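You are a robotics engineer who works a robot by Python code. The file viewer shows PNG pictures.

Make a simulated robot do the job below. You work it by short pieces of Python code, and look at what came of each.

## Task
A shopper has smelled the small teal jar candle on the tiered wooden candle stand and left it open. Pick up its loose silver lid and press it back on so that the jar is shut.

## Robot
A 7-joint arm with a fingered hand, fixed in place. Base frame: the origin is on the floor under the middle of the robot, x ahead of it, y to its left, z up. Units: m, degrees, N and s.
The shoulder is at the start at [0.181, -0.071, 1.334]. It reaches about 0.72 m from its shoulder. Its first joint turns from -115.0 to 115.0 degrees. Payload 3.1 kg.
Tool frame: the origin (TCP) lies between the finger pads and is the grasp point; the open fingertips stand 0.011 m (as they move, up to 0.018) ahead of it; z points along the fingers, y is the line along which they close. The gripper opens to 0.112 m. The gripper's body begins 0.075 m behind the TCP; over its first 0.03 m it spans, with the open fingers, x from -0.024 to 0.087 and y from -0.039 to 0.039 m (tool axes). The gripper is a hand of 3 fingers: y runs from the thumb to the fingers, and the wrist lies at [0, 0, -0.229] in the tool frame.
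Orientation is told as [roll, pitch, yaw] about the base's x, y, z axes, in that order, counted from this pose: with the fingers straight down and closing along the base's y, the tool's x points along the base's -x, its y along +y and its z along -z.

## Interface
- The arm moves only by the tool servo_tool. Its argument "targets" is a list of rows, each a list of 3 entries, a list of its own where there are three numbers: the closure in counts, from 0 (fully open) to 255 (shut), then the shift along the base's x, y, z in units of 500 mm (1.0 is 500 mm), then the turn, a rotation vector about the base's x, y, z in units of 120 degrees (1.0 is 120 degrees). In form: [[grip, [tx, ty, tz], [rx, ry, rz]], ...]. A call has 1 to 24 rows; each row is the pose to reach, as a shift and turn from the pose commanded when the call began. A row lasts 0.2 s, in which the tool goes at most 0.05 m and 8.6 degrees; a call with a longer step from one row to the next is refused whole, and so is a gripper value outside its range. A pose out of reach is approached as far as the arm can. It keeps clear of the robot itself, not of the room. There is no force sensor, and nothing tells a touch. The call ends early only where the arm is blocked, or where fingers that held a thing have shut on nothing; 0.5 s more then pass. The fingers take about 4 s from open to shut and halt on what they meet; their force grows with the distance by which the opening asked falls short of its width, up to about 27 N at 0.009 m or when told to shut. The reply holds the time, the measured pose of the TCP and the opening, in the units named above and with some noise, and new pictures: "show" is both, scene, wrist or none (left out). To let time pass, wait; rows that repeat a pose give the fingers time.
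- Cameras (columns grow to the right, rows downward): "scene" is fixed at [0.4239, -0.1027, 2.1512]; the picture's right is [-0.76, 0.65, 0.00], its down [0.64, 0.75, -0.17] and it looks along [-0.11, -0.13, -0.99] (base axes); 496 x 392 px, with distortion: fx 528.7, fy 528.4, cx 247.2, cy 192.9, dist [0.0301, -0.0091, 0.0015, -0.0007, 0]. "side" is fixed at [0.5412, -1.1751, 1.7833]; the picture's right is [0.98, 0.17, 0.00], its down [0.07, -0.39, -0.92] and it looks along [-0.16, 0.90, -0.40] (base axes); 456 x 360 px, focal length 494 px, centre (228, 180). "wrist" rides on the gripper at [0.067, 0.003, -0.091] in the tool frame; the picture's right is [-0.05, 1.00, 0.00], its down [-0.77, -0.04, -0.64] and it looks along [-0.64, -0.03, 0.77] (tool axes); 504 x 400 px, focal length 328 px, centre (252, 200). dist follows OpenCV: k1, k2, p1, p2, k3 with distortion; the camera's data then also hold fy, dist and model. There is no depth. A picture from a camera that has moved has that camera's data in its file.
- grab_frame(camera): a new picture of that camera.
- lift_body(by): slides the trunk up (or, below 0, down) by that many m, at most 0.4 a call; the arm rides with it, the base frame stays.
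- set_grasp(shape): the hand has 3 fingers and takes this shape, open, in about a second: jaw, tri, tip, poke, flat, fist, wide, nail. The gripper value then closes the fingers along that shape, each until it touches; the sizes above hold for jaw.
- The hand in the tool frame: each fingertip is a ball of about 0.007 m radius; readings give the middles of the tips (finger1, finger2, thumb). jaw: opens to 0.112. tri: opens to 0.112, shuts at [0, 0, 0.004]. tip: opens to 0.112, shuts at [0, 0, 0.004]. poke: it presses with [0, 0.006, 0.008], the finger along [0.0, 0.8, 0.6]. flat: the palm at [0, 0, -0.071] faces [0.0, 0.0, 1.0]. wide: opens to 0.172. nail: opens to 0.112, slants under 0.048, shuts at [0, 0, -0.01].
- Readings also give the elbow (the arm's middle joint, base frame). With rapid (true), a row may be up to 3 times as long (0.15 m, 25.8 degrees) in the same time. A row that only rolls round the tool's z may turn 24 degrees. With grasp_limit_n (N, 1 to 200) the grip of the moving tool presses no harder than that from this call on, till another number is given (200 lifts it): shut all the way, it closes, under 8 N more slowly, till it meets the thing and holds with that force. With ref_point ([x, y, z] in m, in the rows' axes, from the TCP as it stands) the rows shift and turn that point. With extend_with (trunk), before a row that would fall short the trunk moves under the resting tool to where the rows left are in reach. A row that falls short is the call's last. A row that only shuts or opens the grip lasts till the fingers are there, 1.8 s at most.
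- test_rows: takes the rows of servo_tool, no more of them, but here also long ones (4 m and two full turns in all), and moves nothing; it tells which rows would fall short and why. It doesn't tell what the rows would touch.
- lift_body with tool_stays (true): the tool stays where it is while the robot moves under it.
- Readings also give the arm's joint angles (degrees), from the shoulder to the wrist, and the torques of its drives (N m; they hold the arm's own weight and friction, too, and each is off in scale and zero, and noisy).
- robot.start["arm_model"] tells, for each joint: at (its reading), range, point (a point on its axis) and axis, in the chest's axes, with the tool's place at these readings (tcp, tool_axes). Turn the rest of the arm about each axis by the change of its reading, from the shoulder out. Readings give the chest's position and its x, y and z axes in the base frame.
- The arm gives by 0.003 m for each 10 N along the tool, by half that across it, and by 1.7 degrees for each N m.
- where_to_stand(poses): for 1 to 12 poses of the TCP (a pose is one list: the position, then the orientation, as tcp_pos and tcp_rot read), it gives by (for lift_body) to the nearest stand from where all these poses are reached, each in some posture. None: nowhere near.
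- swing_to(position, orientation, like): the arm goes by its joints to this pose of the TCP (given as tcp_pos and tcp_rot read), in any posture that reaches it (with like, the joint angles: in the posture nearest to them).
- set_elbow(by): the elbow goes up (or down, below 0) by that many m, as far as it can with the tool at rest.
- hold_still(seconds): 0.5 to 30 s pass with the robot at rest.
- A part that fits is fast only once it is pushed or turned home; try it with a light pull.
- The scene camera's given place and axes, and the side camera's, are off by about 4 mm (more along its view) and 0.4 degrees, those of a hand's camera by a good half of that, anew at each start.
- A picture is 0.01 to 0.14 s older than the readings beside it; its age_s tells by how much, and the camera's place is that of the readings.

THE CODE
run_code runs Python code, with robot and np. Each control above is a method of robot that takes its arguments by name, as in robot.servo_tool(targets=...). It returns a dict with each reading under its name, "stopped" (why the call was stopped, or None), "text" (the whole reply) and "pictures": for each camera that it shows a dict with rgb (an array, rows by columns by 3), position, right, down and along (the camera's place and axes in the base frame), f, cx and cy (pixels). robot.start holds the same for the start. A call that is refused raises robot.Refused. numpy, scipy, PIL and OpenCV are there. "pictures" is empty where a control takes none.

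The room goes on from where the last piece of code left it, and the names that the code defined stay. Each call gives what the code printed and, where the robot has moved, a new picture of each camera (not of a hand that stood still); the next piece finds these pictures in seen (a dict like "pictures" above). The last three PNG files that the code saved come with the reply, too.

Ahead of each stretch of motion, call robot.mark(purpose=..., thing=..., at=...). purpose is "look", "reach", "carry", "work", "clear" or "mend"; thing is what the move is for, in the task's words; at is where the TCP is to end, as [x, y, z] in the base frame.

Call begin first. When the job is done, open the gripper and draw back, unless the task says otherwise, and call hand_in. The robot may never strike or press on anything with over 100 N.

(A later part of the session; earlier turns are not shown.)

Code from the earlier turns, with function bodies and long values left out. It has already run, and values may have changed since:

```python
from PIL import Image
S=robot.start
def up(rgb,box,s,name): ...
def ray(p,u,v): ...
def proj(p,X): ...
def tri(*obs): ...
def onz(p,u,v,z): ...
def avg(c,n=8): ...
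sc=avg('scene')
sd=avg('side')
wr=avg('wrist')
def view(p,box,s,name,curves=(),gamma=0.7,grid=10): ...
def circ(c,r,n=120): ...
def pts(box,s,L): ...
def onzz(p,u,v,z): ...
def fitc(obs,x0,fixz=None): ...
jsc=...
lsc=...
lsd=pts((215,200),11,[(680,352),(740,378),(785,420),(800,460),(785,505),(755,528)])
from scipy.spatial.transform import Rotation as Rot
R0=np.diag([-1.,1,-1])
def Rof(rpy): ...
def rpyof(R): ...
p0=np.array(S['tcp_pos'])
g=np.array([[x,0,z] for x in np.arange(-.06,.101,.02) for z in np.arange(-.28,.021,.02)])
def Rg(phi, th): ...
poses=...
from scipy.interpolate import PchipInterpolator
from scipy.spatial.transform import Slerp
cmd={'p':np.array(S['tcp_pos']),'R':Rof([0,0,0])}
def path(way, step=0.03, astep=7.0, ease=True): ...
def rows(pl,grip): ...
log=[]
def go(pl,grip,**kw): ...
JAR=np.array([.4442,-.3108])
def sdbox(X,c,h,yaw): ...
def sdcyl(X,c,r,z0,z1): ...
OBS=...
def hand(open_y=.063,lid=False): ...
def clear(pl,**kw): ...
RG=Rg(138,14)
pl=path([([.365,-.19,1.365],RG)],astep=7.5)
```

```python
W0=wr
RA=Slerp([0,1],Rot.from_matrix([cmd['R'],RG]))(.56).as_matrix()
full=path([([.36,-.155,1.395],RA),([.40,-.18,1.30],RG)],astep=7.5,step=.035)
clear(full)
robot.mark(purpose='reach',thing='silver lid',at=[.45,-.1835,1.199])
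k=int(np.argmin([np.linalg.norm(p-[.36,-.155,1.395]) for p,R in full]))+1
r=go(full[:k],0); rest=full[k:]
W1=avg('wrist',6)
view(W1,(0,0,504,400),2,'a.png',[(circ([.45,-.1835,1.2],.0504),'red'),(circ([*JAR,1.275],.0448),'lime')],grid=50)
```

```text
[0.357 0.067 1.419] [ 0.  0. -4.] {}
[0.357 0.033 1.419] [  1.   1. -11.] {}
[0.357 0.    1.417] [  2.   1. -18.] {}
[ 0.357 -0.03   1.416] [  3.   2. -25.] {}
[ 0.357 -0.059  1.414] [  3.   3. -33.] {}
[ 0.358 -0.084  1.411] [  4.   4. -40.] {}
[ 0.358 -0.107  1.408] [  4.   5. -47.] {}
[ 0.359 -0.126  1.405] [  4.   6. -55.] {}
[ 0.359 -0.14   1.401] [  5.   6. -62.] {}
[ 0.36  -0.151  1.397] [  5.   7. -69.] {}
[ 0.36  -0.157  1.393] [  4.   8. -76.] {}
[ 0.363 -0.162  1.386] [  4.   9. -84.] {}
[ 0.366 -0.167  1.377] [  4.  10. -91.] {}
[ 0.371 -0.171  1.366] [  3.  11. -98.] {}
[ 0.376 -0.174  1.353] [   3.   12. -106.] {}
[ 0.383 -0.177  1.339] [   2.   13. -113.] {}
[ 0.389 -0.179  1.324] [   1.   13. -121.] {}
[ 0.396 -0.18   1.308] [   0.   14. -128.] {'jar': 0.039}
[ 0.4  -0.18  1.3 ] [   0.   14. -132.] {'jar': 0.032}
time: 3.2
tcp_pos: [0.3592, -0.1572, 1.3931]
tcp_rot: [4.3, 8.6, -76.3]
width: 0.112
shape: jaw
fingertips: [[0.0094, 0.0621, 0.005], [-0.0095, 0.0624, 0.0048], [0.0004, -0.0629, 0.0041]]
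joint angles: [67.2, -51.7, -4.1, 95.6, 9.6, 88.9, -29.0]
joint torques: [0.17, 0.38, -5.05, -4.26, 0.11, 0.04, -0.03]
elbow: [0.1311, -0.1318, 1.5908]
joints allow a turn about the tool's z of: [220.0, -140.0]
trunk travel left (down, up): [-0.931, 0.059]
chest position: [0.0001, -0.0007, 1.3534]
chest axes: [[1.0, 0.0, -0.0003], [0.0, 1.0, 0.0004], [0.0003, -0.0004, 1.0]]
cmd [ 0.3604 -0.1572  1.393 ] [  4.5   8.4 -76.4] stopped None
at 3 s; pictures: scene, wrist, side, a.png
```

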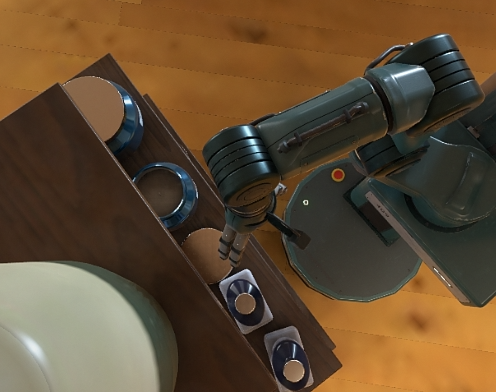

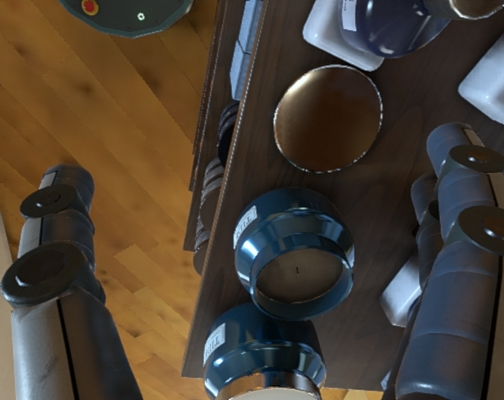

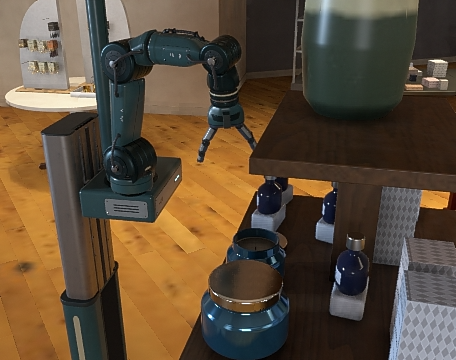

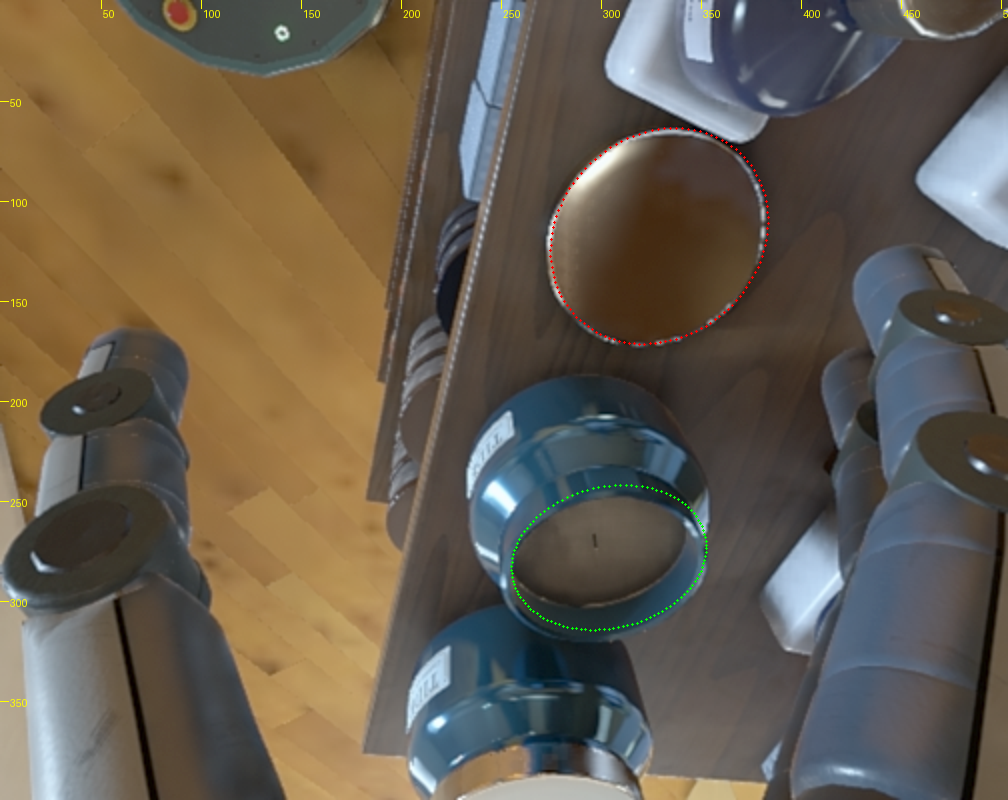

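```python
view(W1,(230,205,365,330),8,'a.png',gamma=.6)
view(W1,(265,55,390,180),8,'b.png',gamma=.6)
view(sd,(215,200,305,290),11,'c.png',[(circ([*JAR,1.275],.0448),'lime')])
print({k:v for k,v in W1.items() if k!='rgb'})
```

```text
{'position': array([ 0.3426, -0.1082,  1.4913]), 'right': array([0.9812, 0.1805, 0.0689]), 'down': array([ 0.1209, -0.8518,  0.5096]), 'along': array([ 0.1506, -0.4916, -0.8576]), 'f': 328.4, 'cx': 252.0, 'cy': 200.0, 'age_s': 0.081}
at 3 s; pictures: a.png, b.png, c.png
```

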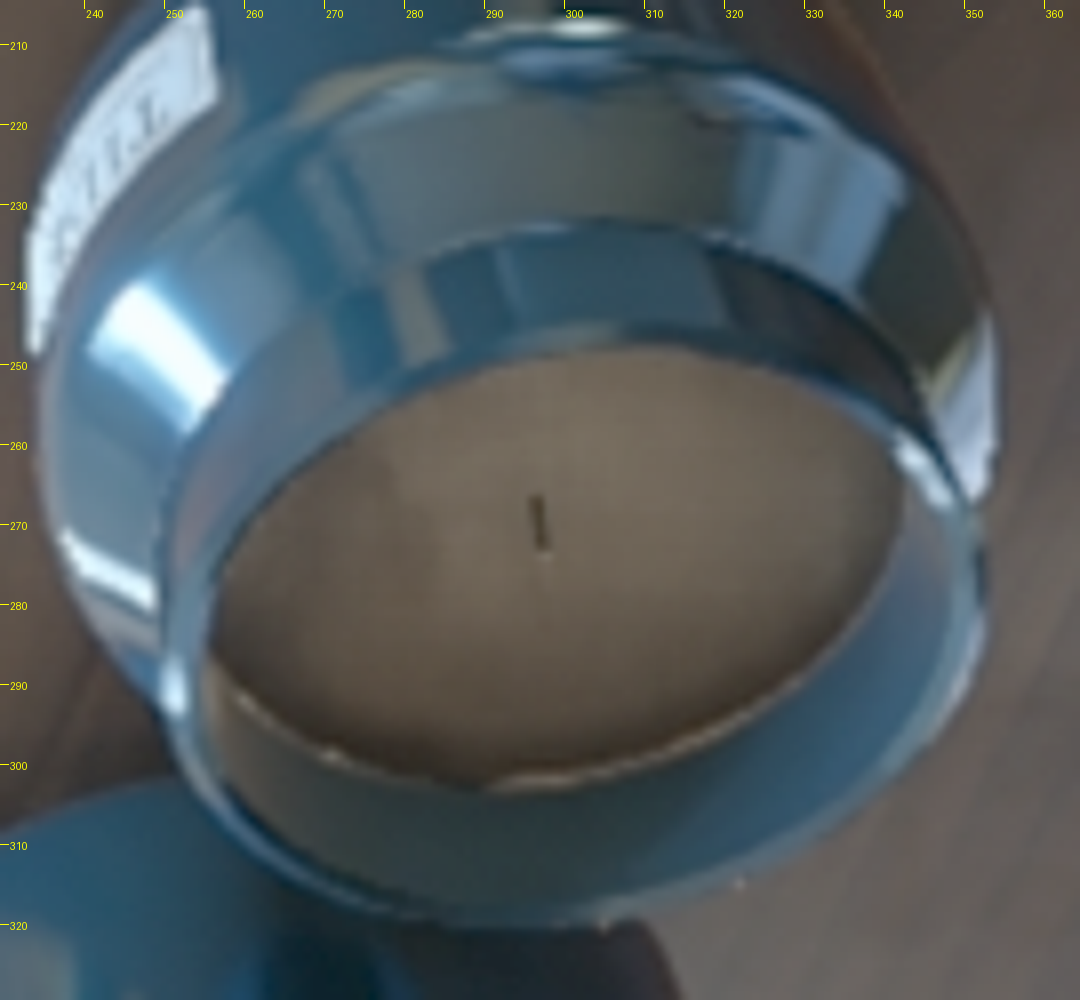

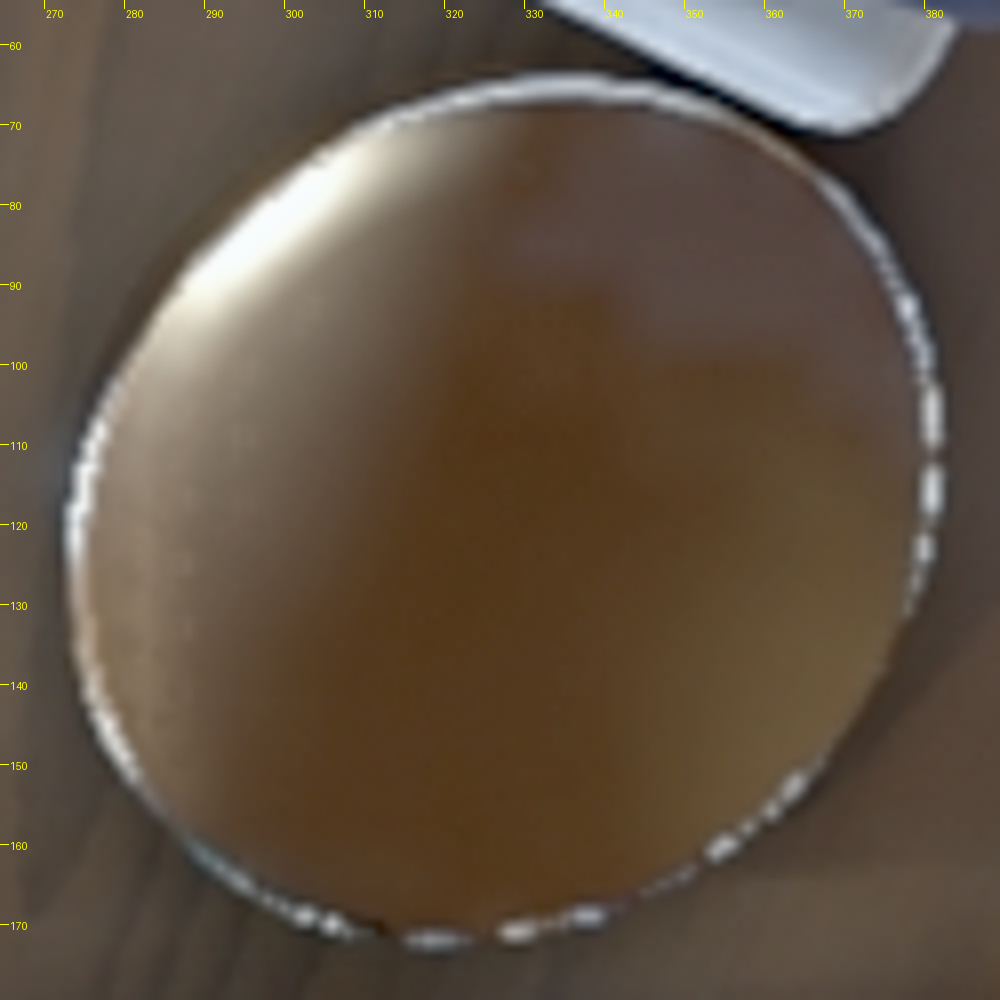

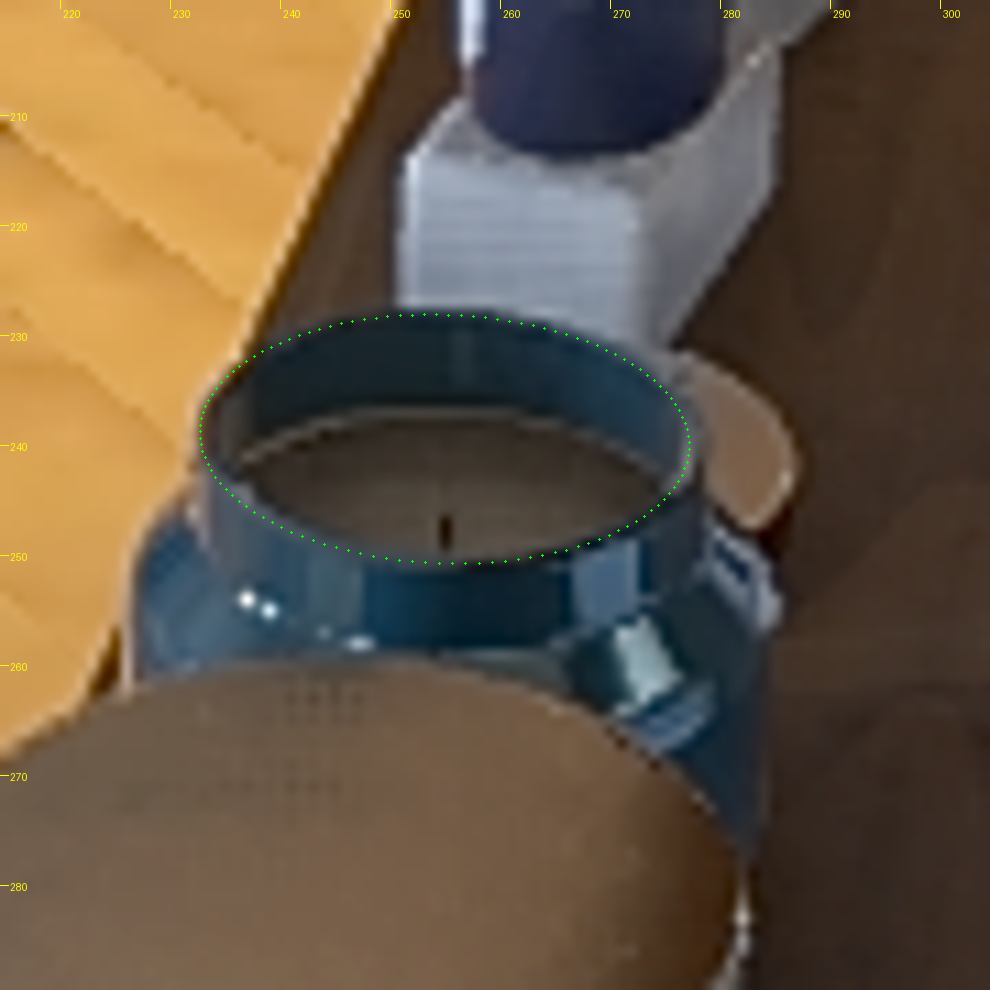

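```python
jw1=pts((230,205),8,[(162,680),(185,775),(250,860),(350,912),(500,929),(640,915),(780,865),(900,775),(965,695),(986,600),(965,500),(905,422),(780,350),(650,325),(520,334),(400,375),(270,460),(190,570)])
jw1i=pts((230,205),8,[(205,660),(222,570),(280,485),(400,402),(520,358),(650,345),(780,372),(890,440),(950,540),(950,630),(890,755)])
lw1=pts((265,55),8,[(68,540),(90,435),(150,325),(250,210),(370,122),(480,85),(580,76),(700,97),(820,170),(915,295),(942,430),(930,570),(885,675),(805,790),(725,858),(590,924),(435,948),(305,925),(195,855),(125,775),(80,670)])
jsd=pts((215,200),11,[(197,430),(250,355),(340,320),(450,309),(560,324),(660,372),(707,440),(660,520),(560,558),(460,568),(350,557),(250,513)])
print('jar w1',fitc([(W1,jw1)],[.444,-.313,1.27,.045],1.275),fitc([(W1,jw1i)],[.444,-.313,1.27,.045],1.275))
print('jar all',fitc([(W1,jw1),(sd,jsd),(sc,jsc)],[.444,-.313,1.27,.045]))
print('jar w1+sd',fitc([(W1,jw1),(sd,jsd)],[.444,-.313,1.27,.045]))
print('lid w1',fitc([(W1,lw1)],[.45,-.19,1.2,.05],1.2))
print('lid all',fitc([(W1,lw1),(sc,lsc),(sd,lsd)],[.45,-.19,1.2,.05]))
print(robot.test_rows(targets=rows(rest+[(np.array([.45,-.1835,1.199]),RG)],0))['text'])
r=go(rest,0)
W2=avg('wrist',6)
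view(W2,(0,0,504,400),2,'a.png',[(circ([.45,-.1835,1.2],.0504),'red'),(circ([*JAR,1.275],.0467),'lime')],grid=50)
```

```text
jar w1 (array([ 0.4431, -0.3175,  2.652 ,  0.0479]), np.float64(0.43)) (array([ 0.4434, -0.3161,  1.2687,  0.0438]), np.float64(0.33))
jar all (array([ 0.4423, -0.3134,  1.2782,  0.0464]), np.float64(1.52))
jar w1+sd (array([ 0.4424, -0.3153,  1.2773,  0.0473]), np.float64(0.73))
lid w1 (array([ 0.4491, -0.1847,  1.2006,  0.0509]), np.float64(0.33))
lid all (array([ 0.4499, -0.1848,  1.1986,  0.0511]), np.float64(0.65))
every row is in reach
fingertips at the last pose, as now bent (base frame): [[0.502, -0.217, 1.197], [0.489, -0.232, 1.192], [0.402, -0.141, 1.196]]
time: 5.3
tcp_pos: [0.3997, -0.1809, 1.3011]
tcp_rot: [-0.4, 14.2, -132.3]
width: 0.112
shape: jaw
fingertips: [[0.0094, 0.0621, 0.005], [-0.0095, 0.0624, 0.0048], [0.0004, -0.0629, 0.0041]]
joint angles: [67.2, -46.7, 2.7, 112.1, 15.2, 60.9, 14.9]
joint torques: [-0.12, 0.81, -6.02, -4.64, 0.06, 0.02, -0.01]
elbow: [0.1578, -0.1456, 1.5895]
joints allow a turn about the tool's z of: [170.0, -190.0]
trunk travel left (down, up): [-0.931, 0.059]
chest position: [0.0003, -0.0009, 1.3534]
chest axes: [[1.0, 0.0, -0.0005], [0.0, 1.0, 0.0006], [0.0005, -0.0006, 1.0]]
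cmd [ 0.4  -0.18  1.3 ] [   0.   14. -132.] stopped None
at 5 s; pictures: scene, wrist, side, a.png
```

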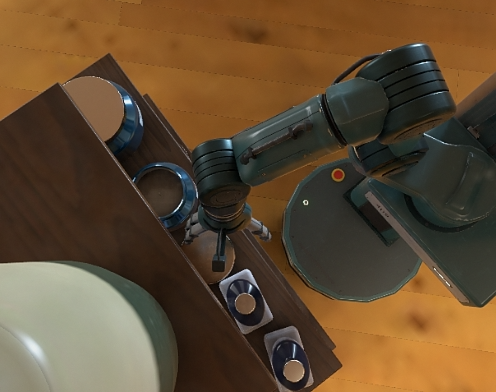

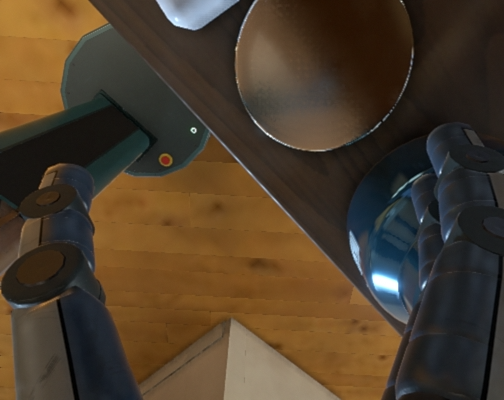

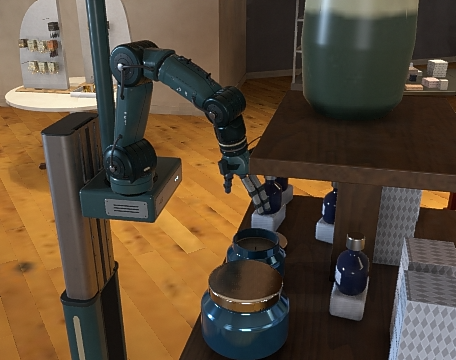

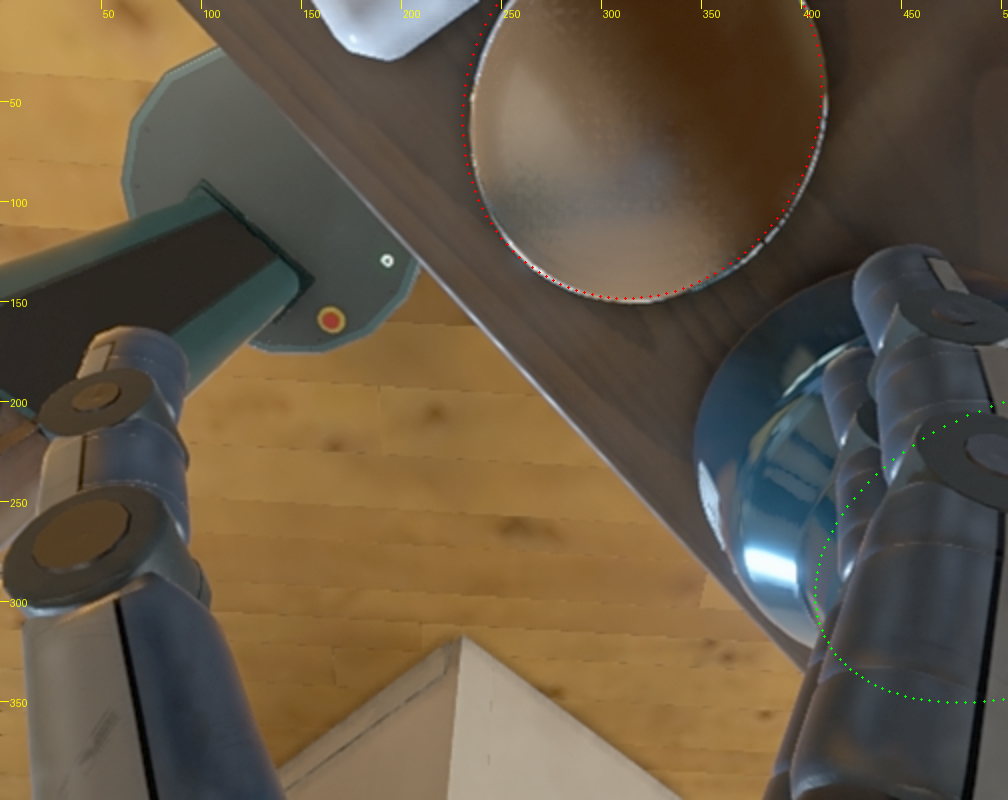

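```python
for i in range(4):
    f=robot.grab_frame(camera='wrist'); p=f['pictures']['wrist']; print(p['position'],p['along'],p['age_s'],f['text'][:80])
view(W2,(225,0,425,160),5,'a.png',gamma=.6)
view(sd,(195,80,315,260),6,'b.png',gamma=.6)
view(sc,(160,125,290,300),6,'c.png',gamma=.6)
```

```text
[ 0.4318 -0.1514  1.4028] [-0.3122 -0.2947 -0.9031] 0.083 taken
[ 0.4318 -0.1514  1.4028] [-0.3122 -0.2947 -0.9031] 0.083 taken
[ 0.4318 -0.1514  1.4028] [-0.3122 -0.2947 -0.9031] 0.083 taken
[ 0.4318 -0.1514  1.4028] [-0.3122 -0.2947 -0.9031] 0.083 taken
at 5 s; pictures: a.png, b.png, c.png
```

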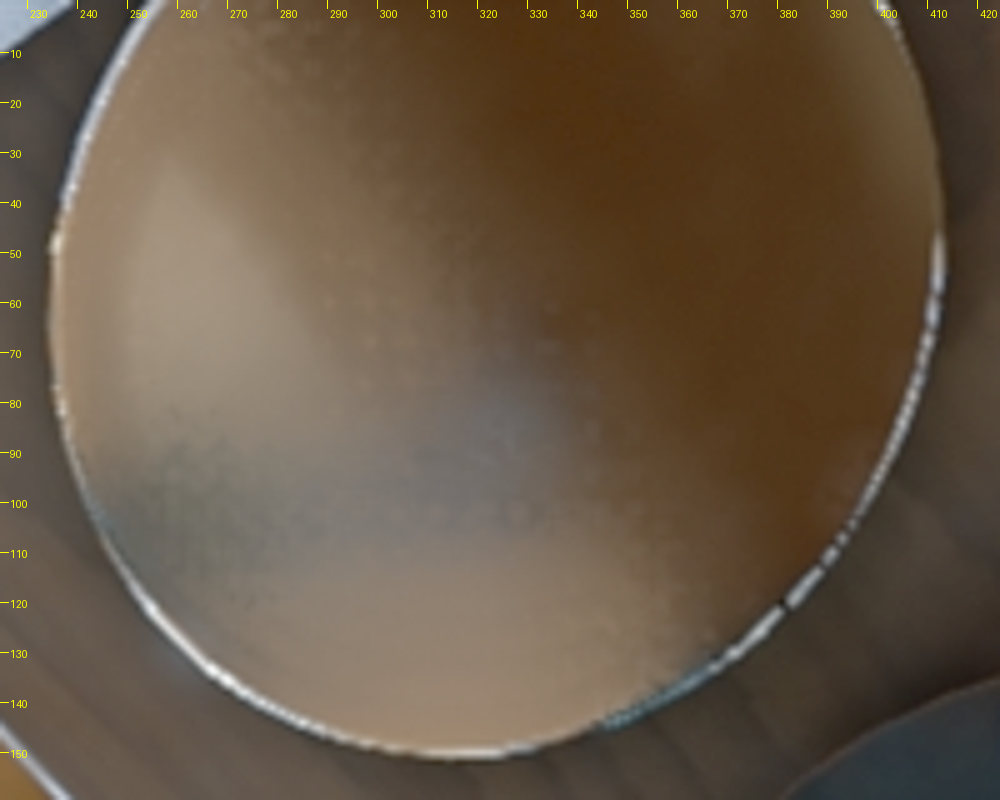

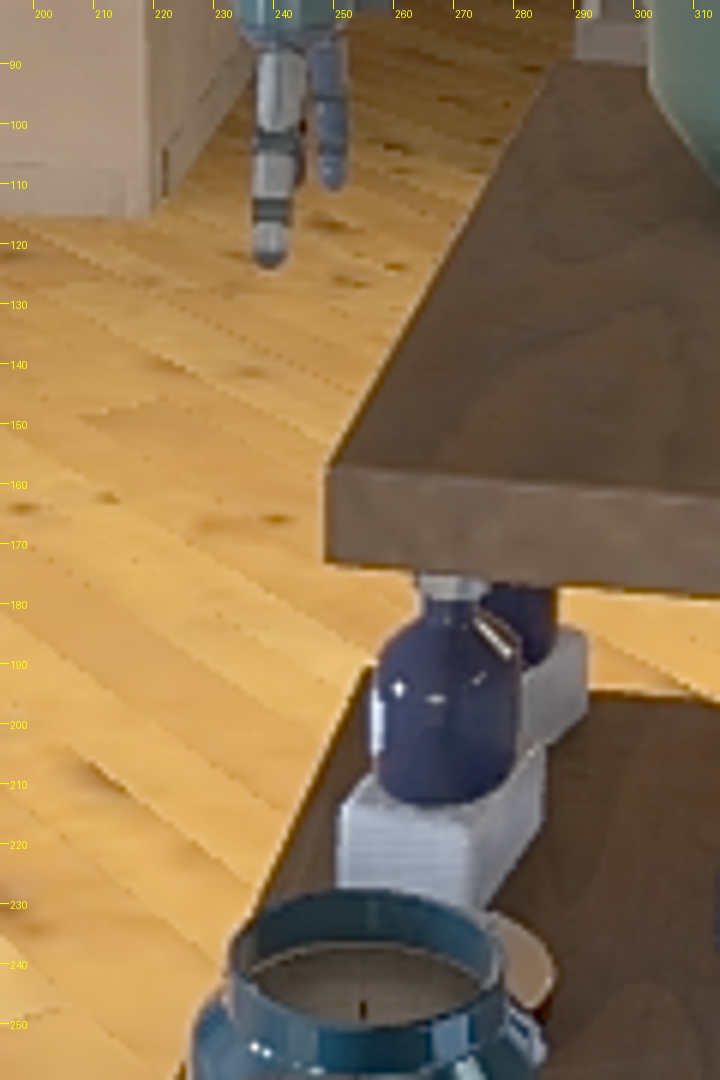

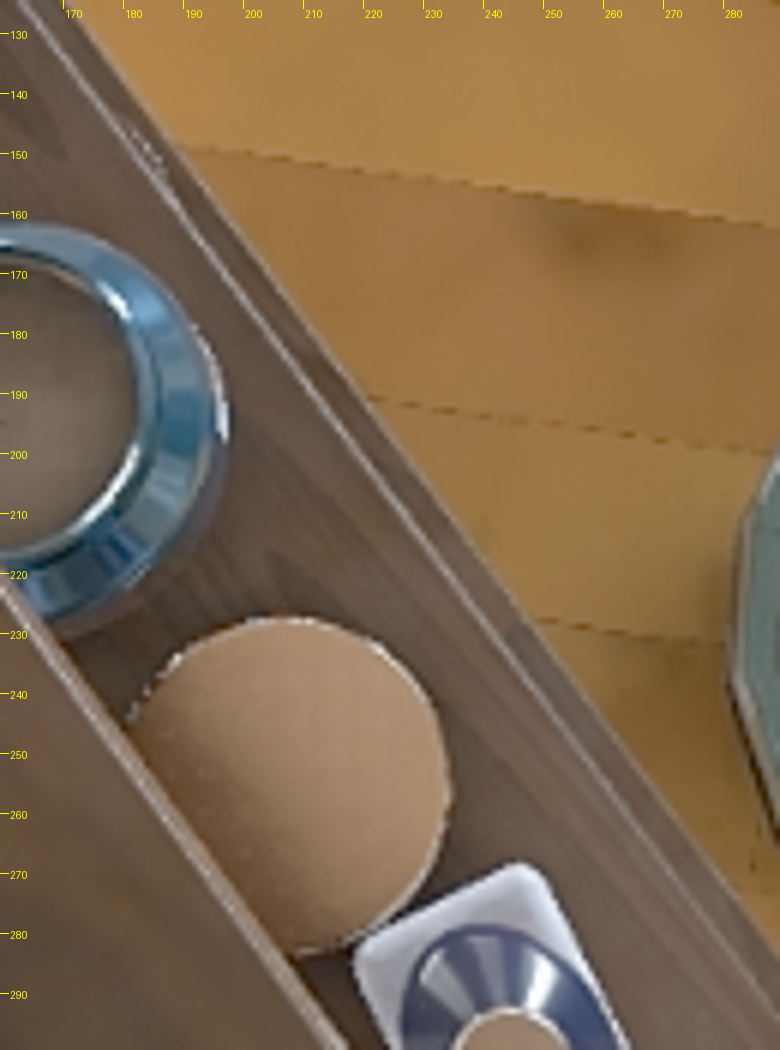

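```python
lw2=pts((225,0),5,[(153,0),(100,90),(65,185),(50,250),(48,330),(58,420),(90,515),(143,612),(215,682),(300,730),(380,753),(470,760),(560,744),(650,710),(740,657),(830,568),(885,485),(920,395),(940,310),(945,240),(937,140),(912,55),(888,0)])
print(fitc([(W2,lw2)],[.45,-.19,1.2,.05],1.2),fitc([(W2,lw2),(W1,lw1)],[.45,-.19,1.2,.05]))
lw0=pts((0,70),9,[(0,240),(100,285),(170,325),(250,380),(0,948),(60,963),(115,973)])
print(fitc([(W2,lw2),(W1,lw1),(W0,lw0)],[.45,-.19,1.2,.05]))
sd2=avg('side',4); sc2=avg('scene',4)
LID=np.array([.450,-.1855]);JAR=np.array([.443,-.315])
pl=path([([.428,-.181,1.255],RG),([.447,-.186,1.22],RG)],step=.025)
clear(pl)
r=go(pl,0)
W3=avg('wrist',6); sd3=avg('side',4); sc3=avg('scene',4)
view(W3,(0,0,504,400),2,'a.png',[(circ([*LID,1.2],.0504),'red')],grid=50)
view(sd3,(200,110,320,280),6,'b.png',gamma=.6)
```

```text
(array([ 0.4502, -0.1861,  1.2003,  0.0506]), np.float64(0.3)) (array([ 0.4509, -0.1867,  1.1947,  0.052 ]), np.float64(0.51))
(array([ 0.4506, -0.1863,  1.197 ,  0.0514]), np.float64(0.63))
[ 0.406 -0.18   1.29 ] [   0.   14. -132.] {'jar': 0.033}
[ 0.419 -0.18   1.27 ] [  -0.   14. -132.] {'tier': 0.032, 'jar': 0.024}
[ 0.431 -0.181  1.251] [   0.   14. -132.] {'tier': 0.021, 'block': 0.023, 'bottle': 0.037, 'jar': 0.02}
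[ 0.442 -0.184  1.23 ] [   0.   14. -132.] {'tier': 0.014, 'block': 0.015, 'bottle': 0.031, 'jar': 0.015}
[ 0.447 -0.186  1.22 ] [   0.   14. -132.] {'tier': 0.015, 'block': 0.015, 'bottle': 0.031, 'jar': 0.016}
time: 6.8
tcp_pos: [0.4475, -0.1854, 1.2223]
tcp_rot: [-0.1, 14.2, -132.0]
width: 0.112
shape: jaw
fingertips: [[0.0094, 0.0621, 0.005], [-0.0095, 0.0624, 0.0048], [0.0004, -0.0629, 0.0041]]
joint angles: [63.7, -44.3, 19.2, 111.2, 18.3, 45.6, 10.3]
joint torques: [0.47, 0.25, -9.08, -3.55, 0.1, -0.09, 0.0]
elbow: [0.2227, -0.1621, 1.5659]
joints allow a turn about the tool's z of: [170.0, -190.0]
trunk travel left (down, up): [-0.931, 0.059]
chest position: [0.0004, -0.0001, 1.3537]
chest axes: [[1.0, 0.0, -0.0007], [0.0, 1.0, 0.0005], [0.0007, -0.0005, 1.0]]
cmd [ 0.447 -0.186  1.22 ] [   0.   14. -132.] stopped None
at 7 s; pictures: scene, wrist, side, a.png, b.png
```

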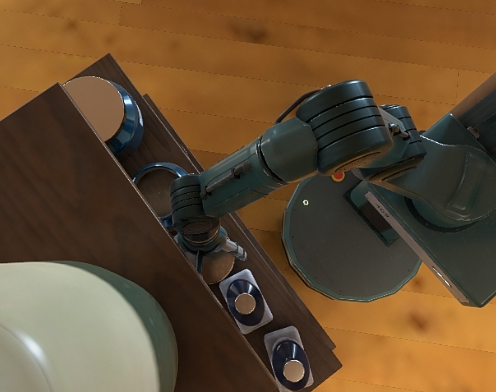

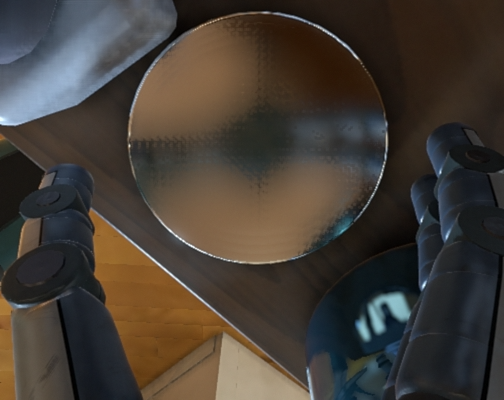

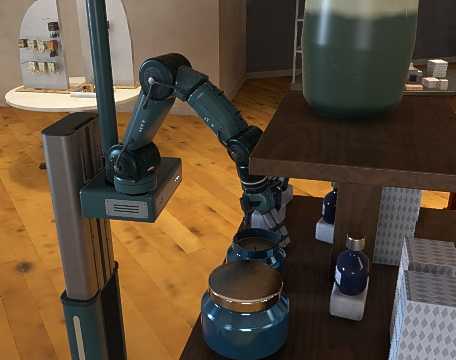

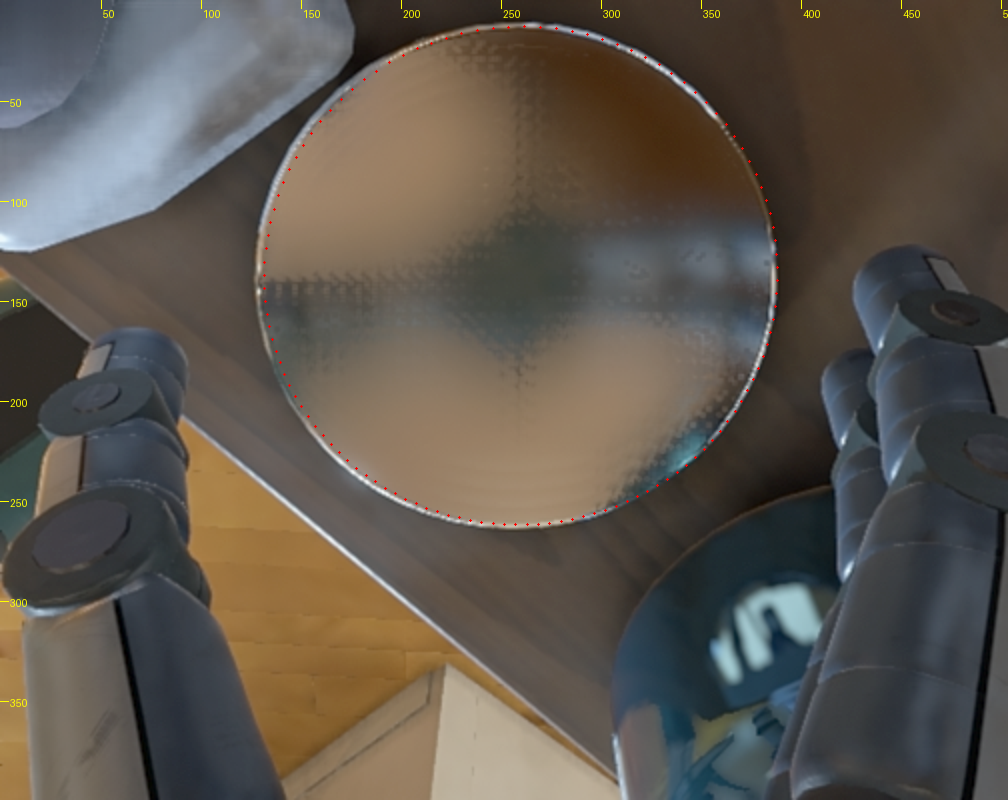

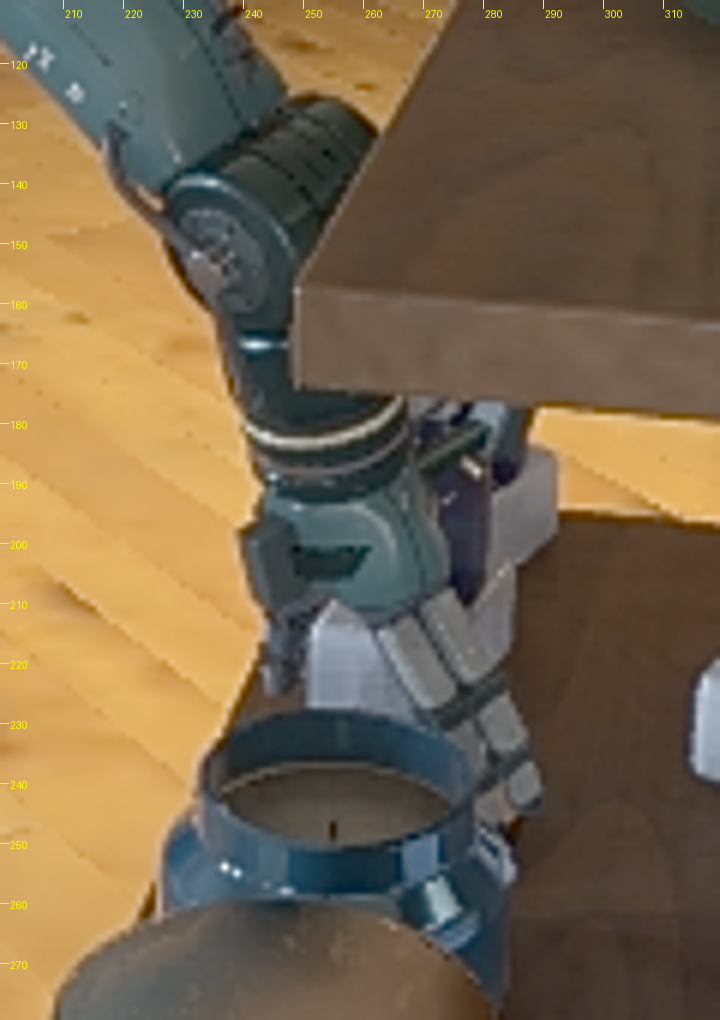

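```python
from scipy.ndimage import map_coordinates, gaussian_filter
def gray(p): return p['rgb'].astype(float).mean(2)
def edgepts(p,c,r,n=72,w=7,show=None):
    C=proj(p,circ(c,r,n)); T=np.roll(C,-1,0)-np.roll(C,1,0); N=np.stack([T[:,1],-T[:,0]],1); N/=np.linalg.norm(N,axis=1)[:,None]
    N*=np.sign(((C-C.mean(0))*N).sum(1))[:,None]; G=np.sqrt(gray(p)); out=[]; s=np.arange(-w,w+.01,.25)
    for u,nn in zip(C,N):
        Q=u+s[:,None]*nn
        if Q.min()<1 or Q[:,0].max()>G.shape[1]-1 or Q[:,1].max()>G.shape[0]-1: continue
        t=np.array([-nn[1],nn[0]])
        v=np.mean([map_coordinates(G,((Q+k*t)-.5)[:,::-1].T,order=3) for k in(-1.5,0,1.5)],0); d=np.gradient(v)
        i=np.argmin(d)
        if d[i]<-.12: out.append(Q[i])
    return np.array(out)
def rfit(p,U,x0,z):
    for it in range(3):
        q,_=fitc([(p,U)],x0,z); C=proj(p,circ([q[0],q[1],z],q[3],3000)); e=np.array([np.linalg.norm(C-u,axis=1).min() for u in U]); U=U[e<max(.7,2.5*np.median(e))]
    return U
L3=rfit(W3,edgepts(W3,[.4495,-.185,1.2],.0508),[.45,-.185,1.2,.05],1.2)
L2=rfit(W2,edgepts(W2,[.4502,-.186,1.2],.0506,w=4),[.45,-.185,1.2,.05],1.2)
L1=rfit(W1,edgepts(W1,[.4491,-.1847,1.2],.0509,w=4),[.45,-.185,1.2,.05],1.2)
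for p,U in((W1,L1),(W2,L2),(W3,L3)): print(len(U),fitc([(p,U)],[.45,-.185,1.2,.05],1.2))
print(fitc([(W1,L1),(W2,L2),(W3,L3)],[.45,-.185,1.2,.05]))
# rectified shelf views
def rect(p,z,x=(.35,.56),y=(-.32,-.08),res=.0005):
    xs,ys=np.meshgrid(np.arange(*x,res),np.arange(*y,res)); X=np.stack([xs.ravel(),ys.ravel(),0*xs.ravel()+z],1)
    uv=proj(p,X)-.5
    return np.stack([map_coordinates(p['rgb'][...,k].astype(float),uv[:,::-1].T,order=1).reshape(xs.shape) for k in range(3)],2)
ims=[rect(p,1.185) for p in(W0,W1,W2,W3,sc,sd)]
Image.fromarray(np.clip(np.vstack([np.hstack(ims[:3]),np.hstack(ims[3:])])*3,0,255).astype(np.uint8)).save('a.png')
```

```text
64 (array([ 0.4488, -0.1845,  1.2   ,  0.0509]), np.float64(0.24))
49 (array([ 0.4503, -0.1859, -0.0958,  0.0505]), np.float64(0.25))
62 (array([ 0.4491, -0.1849,  1.1988,  0.0513]), np.float64(0.27))
(array([ 0.4496, -0.1848,  1.2014,  0.0506]), np.float64(1.16))
at 7 s; pictures: a.png
```

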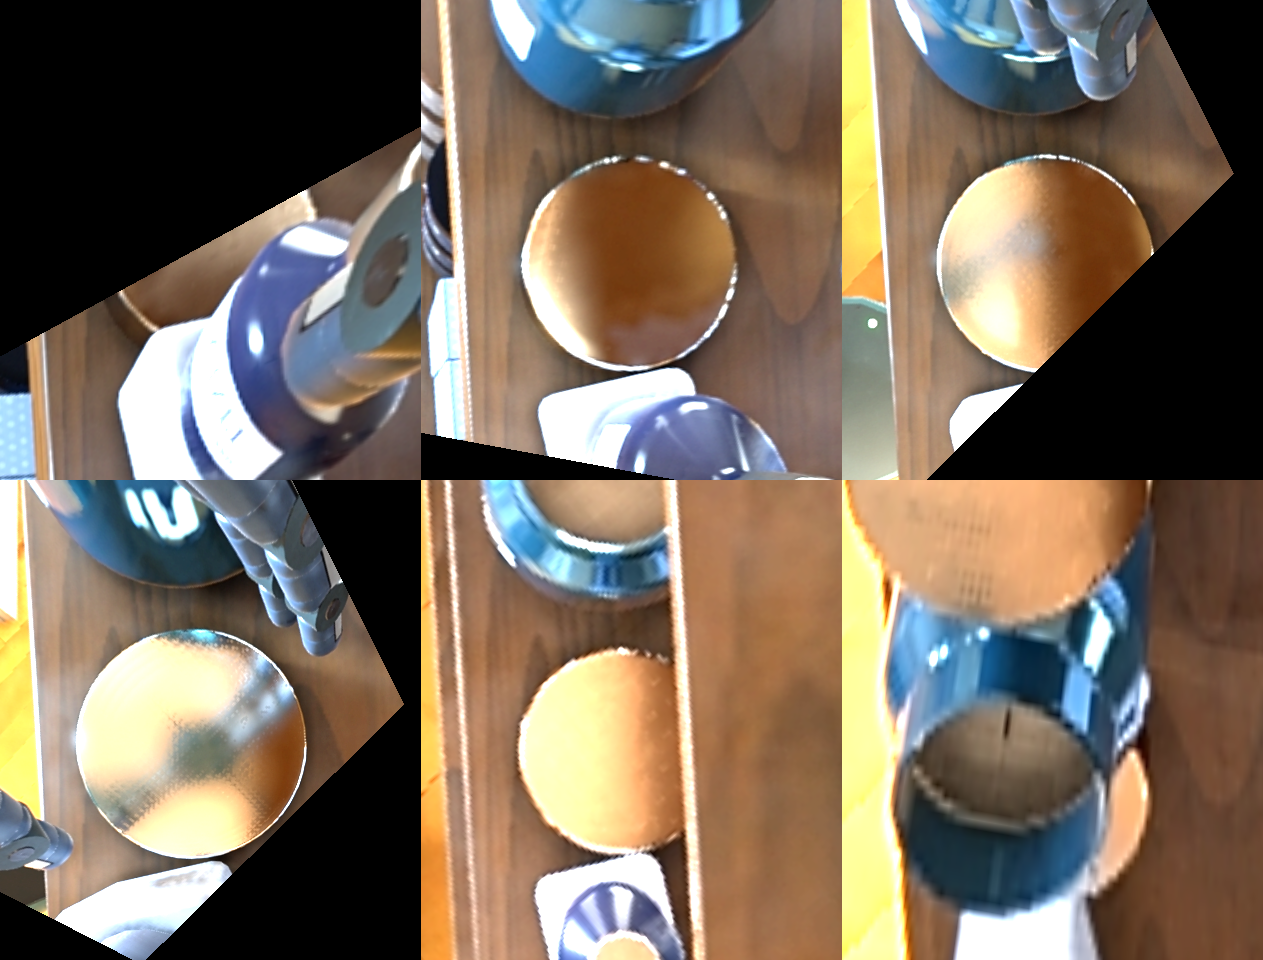

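```python
def hp(a): 
    g=np.log(a.mean(2)+3); return gaussian_filter(g,1.5)-gaussian_filter(g,8)
def shifted(p,U,z=1.201,c=(.4494,-.1849)):
    q,_=fitc([(p,U)],[.45,-.185,1.2,.05],z); p=dict(p); p['position']=p['position']+np.r_[np.array(c)-q[:2],0]; return p
A1,A2,A3=shifted(W1,L1),shifted(W2,L2),shifted(W3,L3)
for nm,(x,y) in {'front':((.374,.392),(-.25,-.15)),'mid':((.40,.47),(-.264,-.248)),'back':((.508,.53),(-.225,-.19))}.items():
    for pa,pb,n in((A1,A3,'13'),(A1,A2,'12'),(A2,A3,'23')):
        zs=np.arange(1.172,1.196,.0005); s=[np.corrcoef(hp(rect(pa,z,x,y,.0004)).ravel(),hp(rect(pb,z,x,y,.0004)).ravel())[0,1] for z in zs]
        print(nm,n,zs[np.argmax(s)].round(4),np.max(s).round(2))
# lid skirt height from the first wrist view
A0=dict(W0)
view(W0,(0,75,50,125),18,'a.png',[(circ([.4494,-.1849,z],.0507,400),c) for z,c in((1.201,'red'),(1.187,'lime'),(1.183,'cyan'))],gamma=.45)
view(sd,(265,220,305,260),22,'b.png',[(circ([.4494,-.1849,z],.0507,200),c) for z,c in((1.201,'red'),(1.187,'lime'),(1.183,'cyan'))],gamma=.45)
view(sd,(195,250,300,360),9,'c.png',gamma=.7)
```

```text
front 13 1.1885 0.13
front 12 1.1865 0.91
front 23 1.1905 0.64
mid 13 1.196 0.25
mid 12 1.196 0.76
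mid 23 1.183 0.44
back 13 1.186 0.89
back 12 1.182 0.11
back 23 1.1865 -0.01
at 7 s; pictures: a.png, b.png, c.png
```

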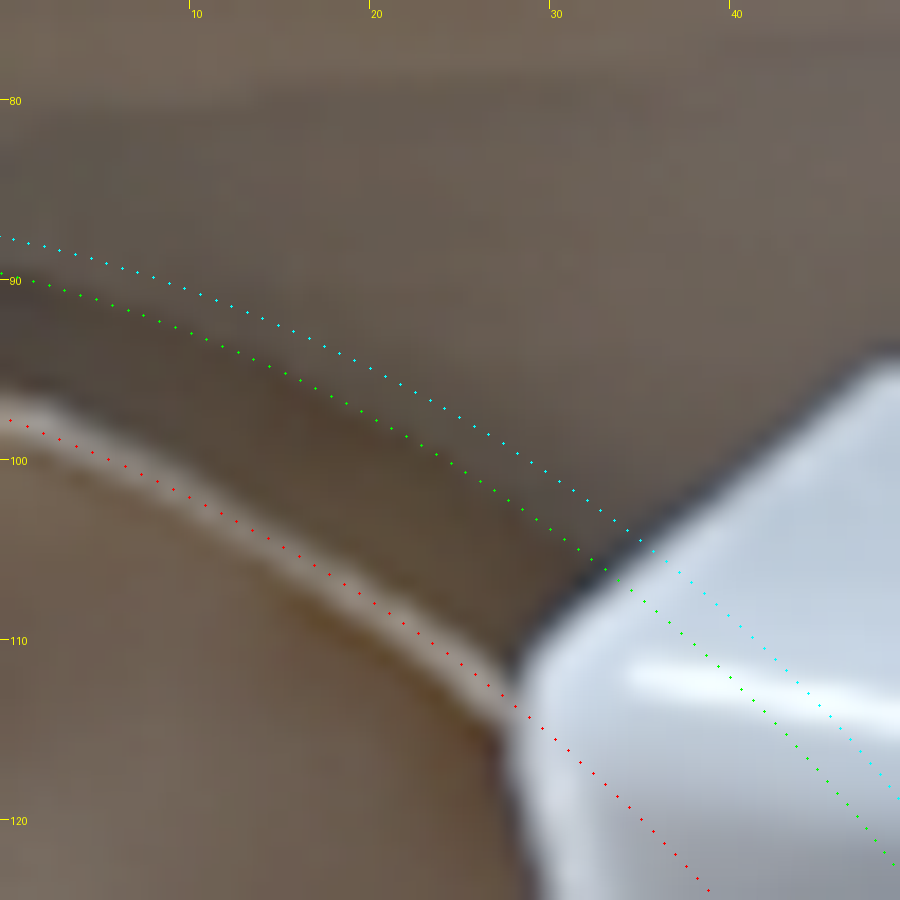

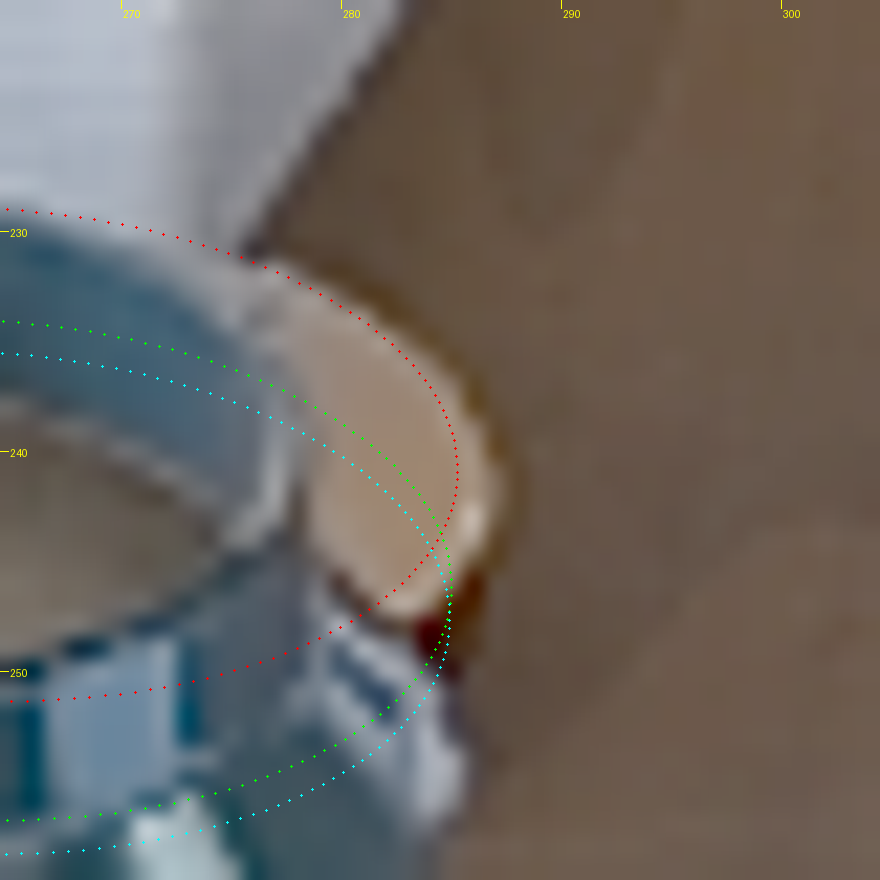

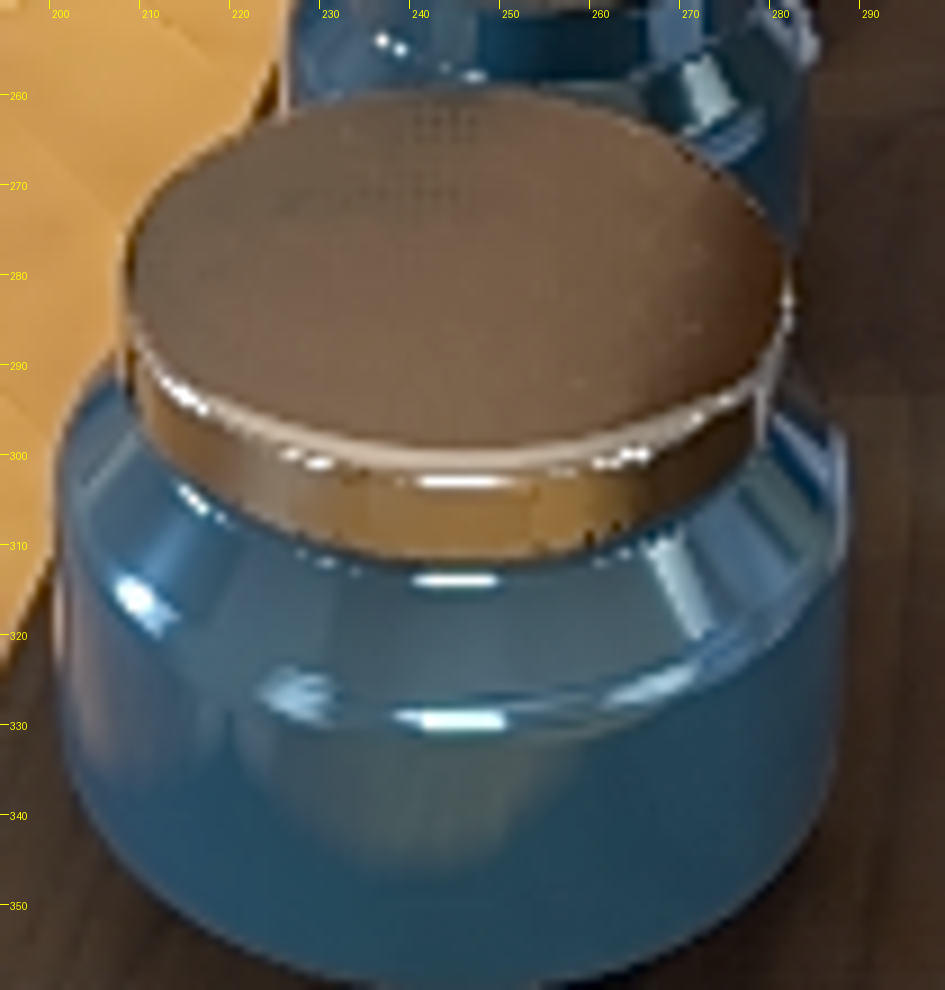

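```python
W3b=avg('wrist',4)
print(W3['position'],W3b['position'],seen['wrist']['position'])
L3b=rfit(W3b,edgepts(W3b,[.4495,-.185,1.2],.0508),[.45,-.185,1.2,.05],1.2); print(fitc([(W3b,L3b)],[.45,-.185,1.2,.05],1.2))
def tips(r): return np.array(r['tcp_pos'])+np.array(r['fingertips'])@Rof(r['tcp_rot']).T
def ball(p,c,rad=.007,n=40):
    d=c-p['position']; d/=np.linalg.norm(d); a=np.cross(d,[0,0,1]);a/=np.linalg.norm(a);b=np.cross(d,a);t=np.linspace(0,6.283,n)[:,None]
    return c+rad*(a*np.cos(t)+b*np.sin(t))
r3=log[-1]
for rr,W in ((S,W0),(log[0],W1),(log[1],W2),(log[2],W3)):
    R=Rof(rr['tcp_rot']); print(((W['position']-rr['tcp_pos'])@R).round(4),(W['along']@R).round(4),(W['right']@R).round(4))
view(W3,(0,100,504,320),3,'a.png',[(ball(W3,t),'red') for t in tips(r3)],grid=20,gamma=.5)
view(sd3,(235,195,305,260),14,'b.png',[(ball(sd3,t),'red') for t in tips(r3)],gamma=.6)
view(sd2,(215,160,285,225),14,'c.png',[(ball(sd3,t),'red') for t in tips(log[1])],gamma=.6)
```

```text
[ 0.4779 -0.1551  1.3253] [ 0.4779 -0.1551  1.3253] [ 0.4779 -0.1551  1.3253]
(array([ 0.4491, -0.1849,  1.2   ,  0.0513]), np.float64(0.27))
[ 0.0671  0.0036 -0.0901] [-0.6357 -0.0311  0.7713] [-0.0473  0.9989  0.0014]
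[ 0.0656  0.0022 -0.0895] [-0.6358 -0.028   0.7713] [-0.0461  0.999  -0.0018]
[ 0.067   0.0033 -0.088 ] [-0.6365 -0.0272  0.7707] [-0.0466  0.9989 -0.0033]
[ 0.0668  0.0022 -0.0893] [-0.6368 -0.0296  0.7705] [-4.700e-02  9.989e-01 -3.000e-04]
at 7 s; pictures: a.png, b.png, c.png
```

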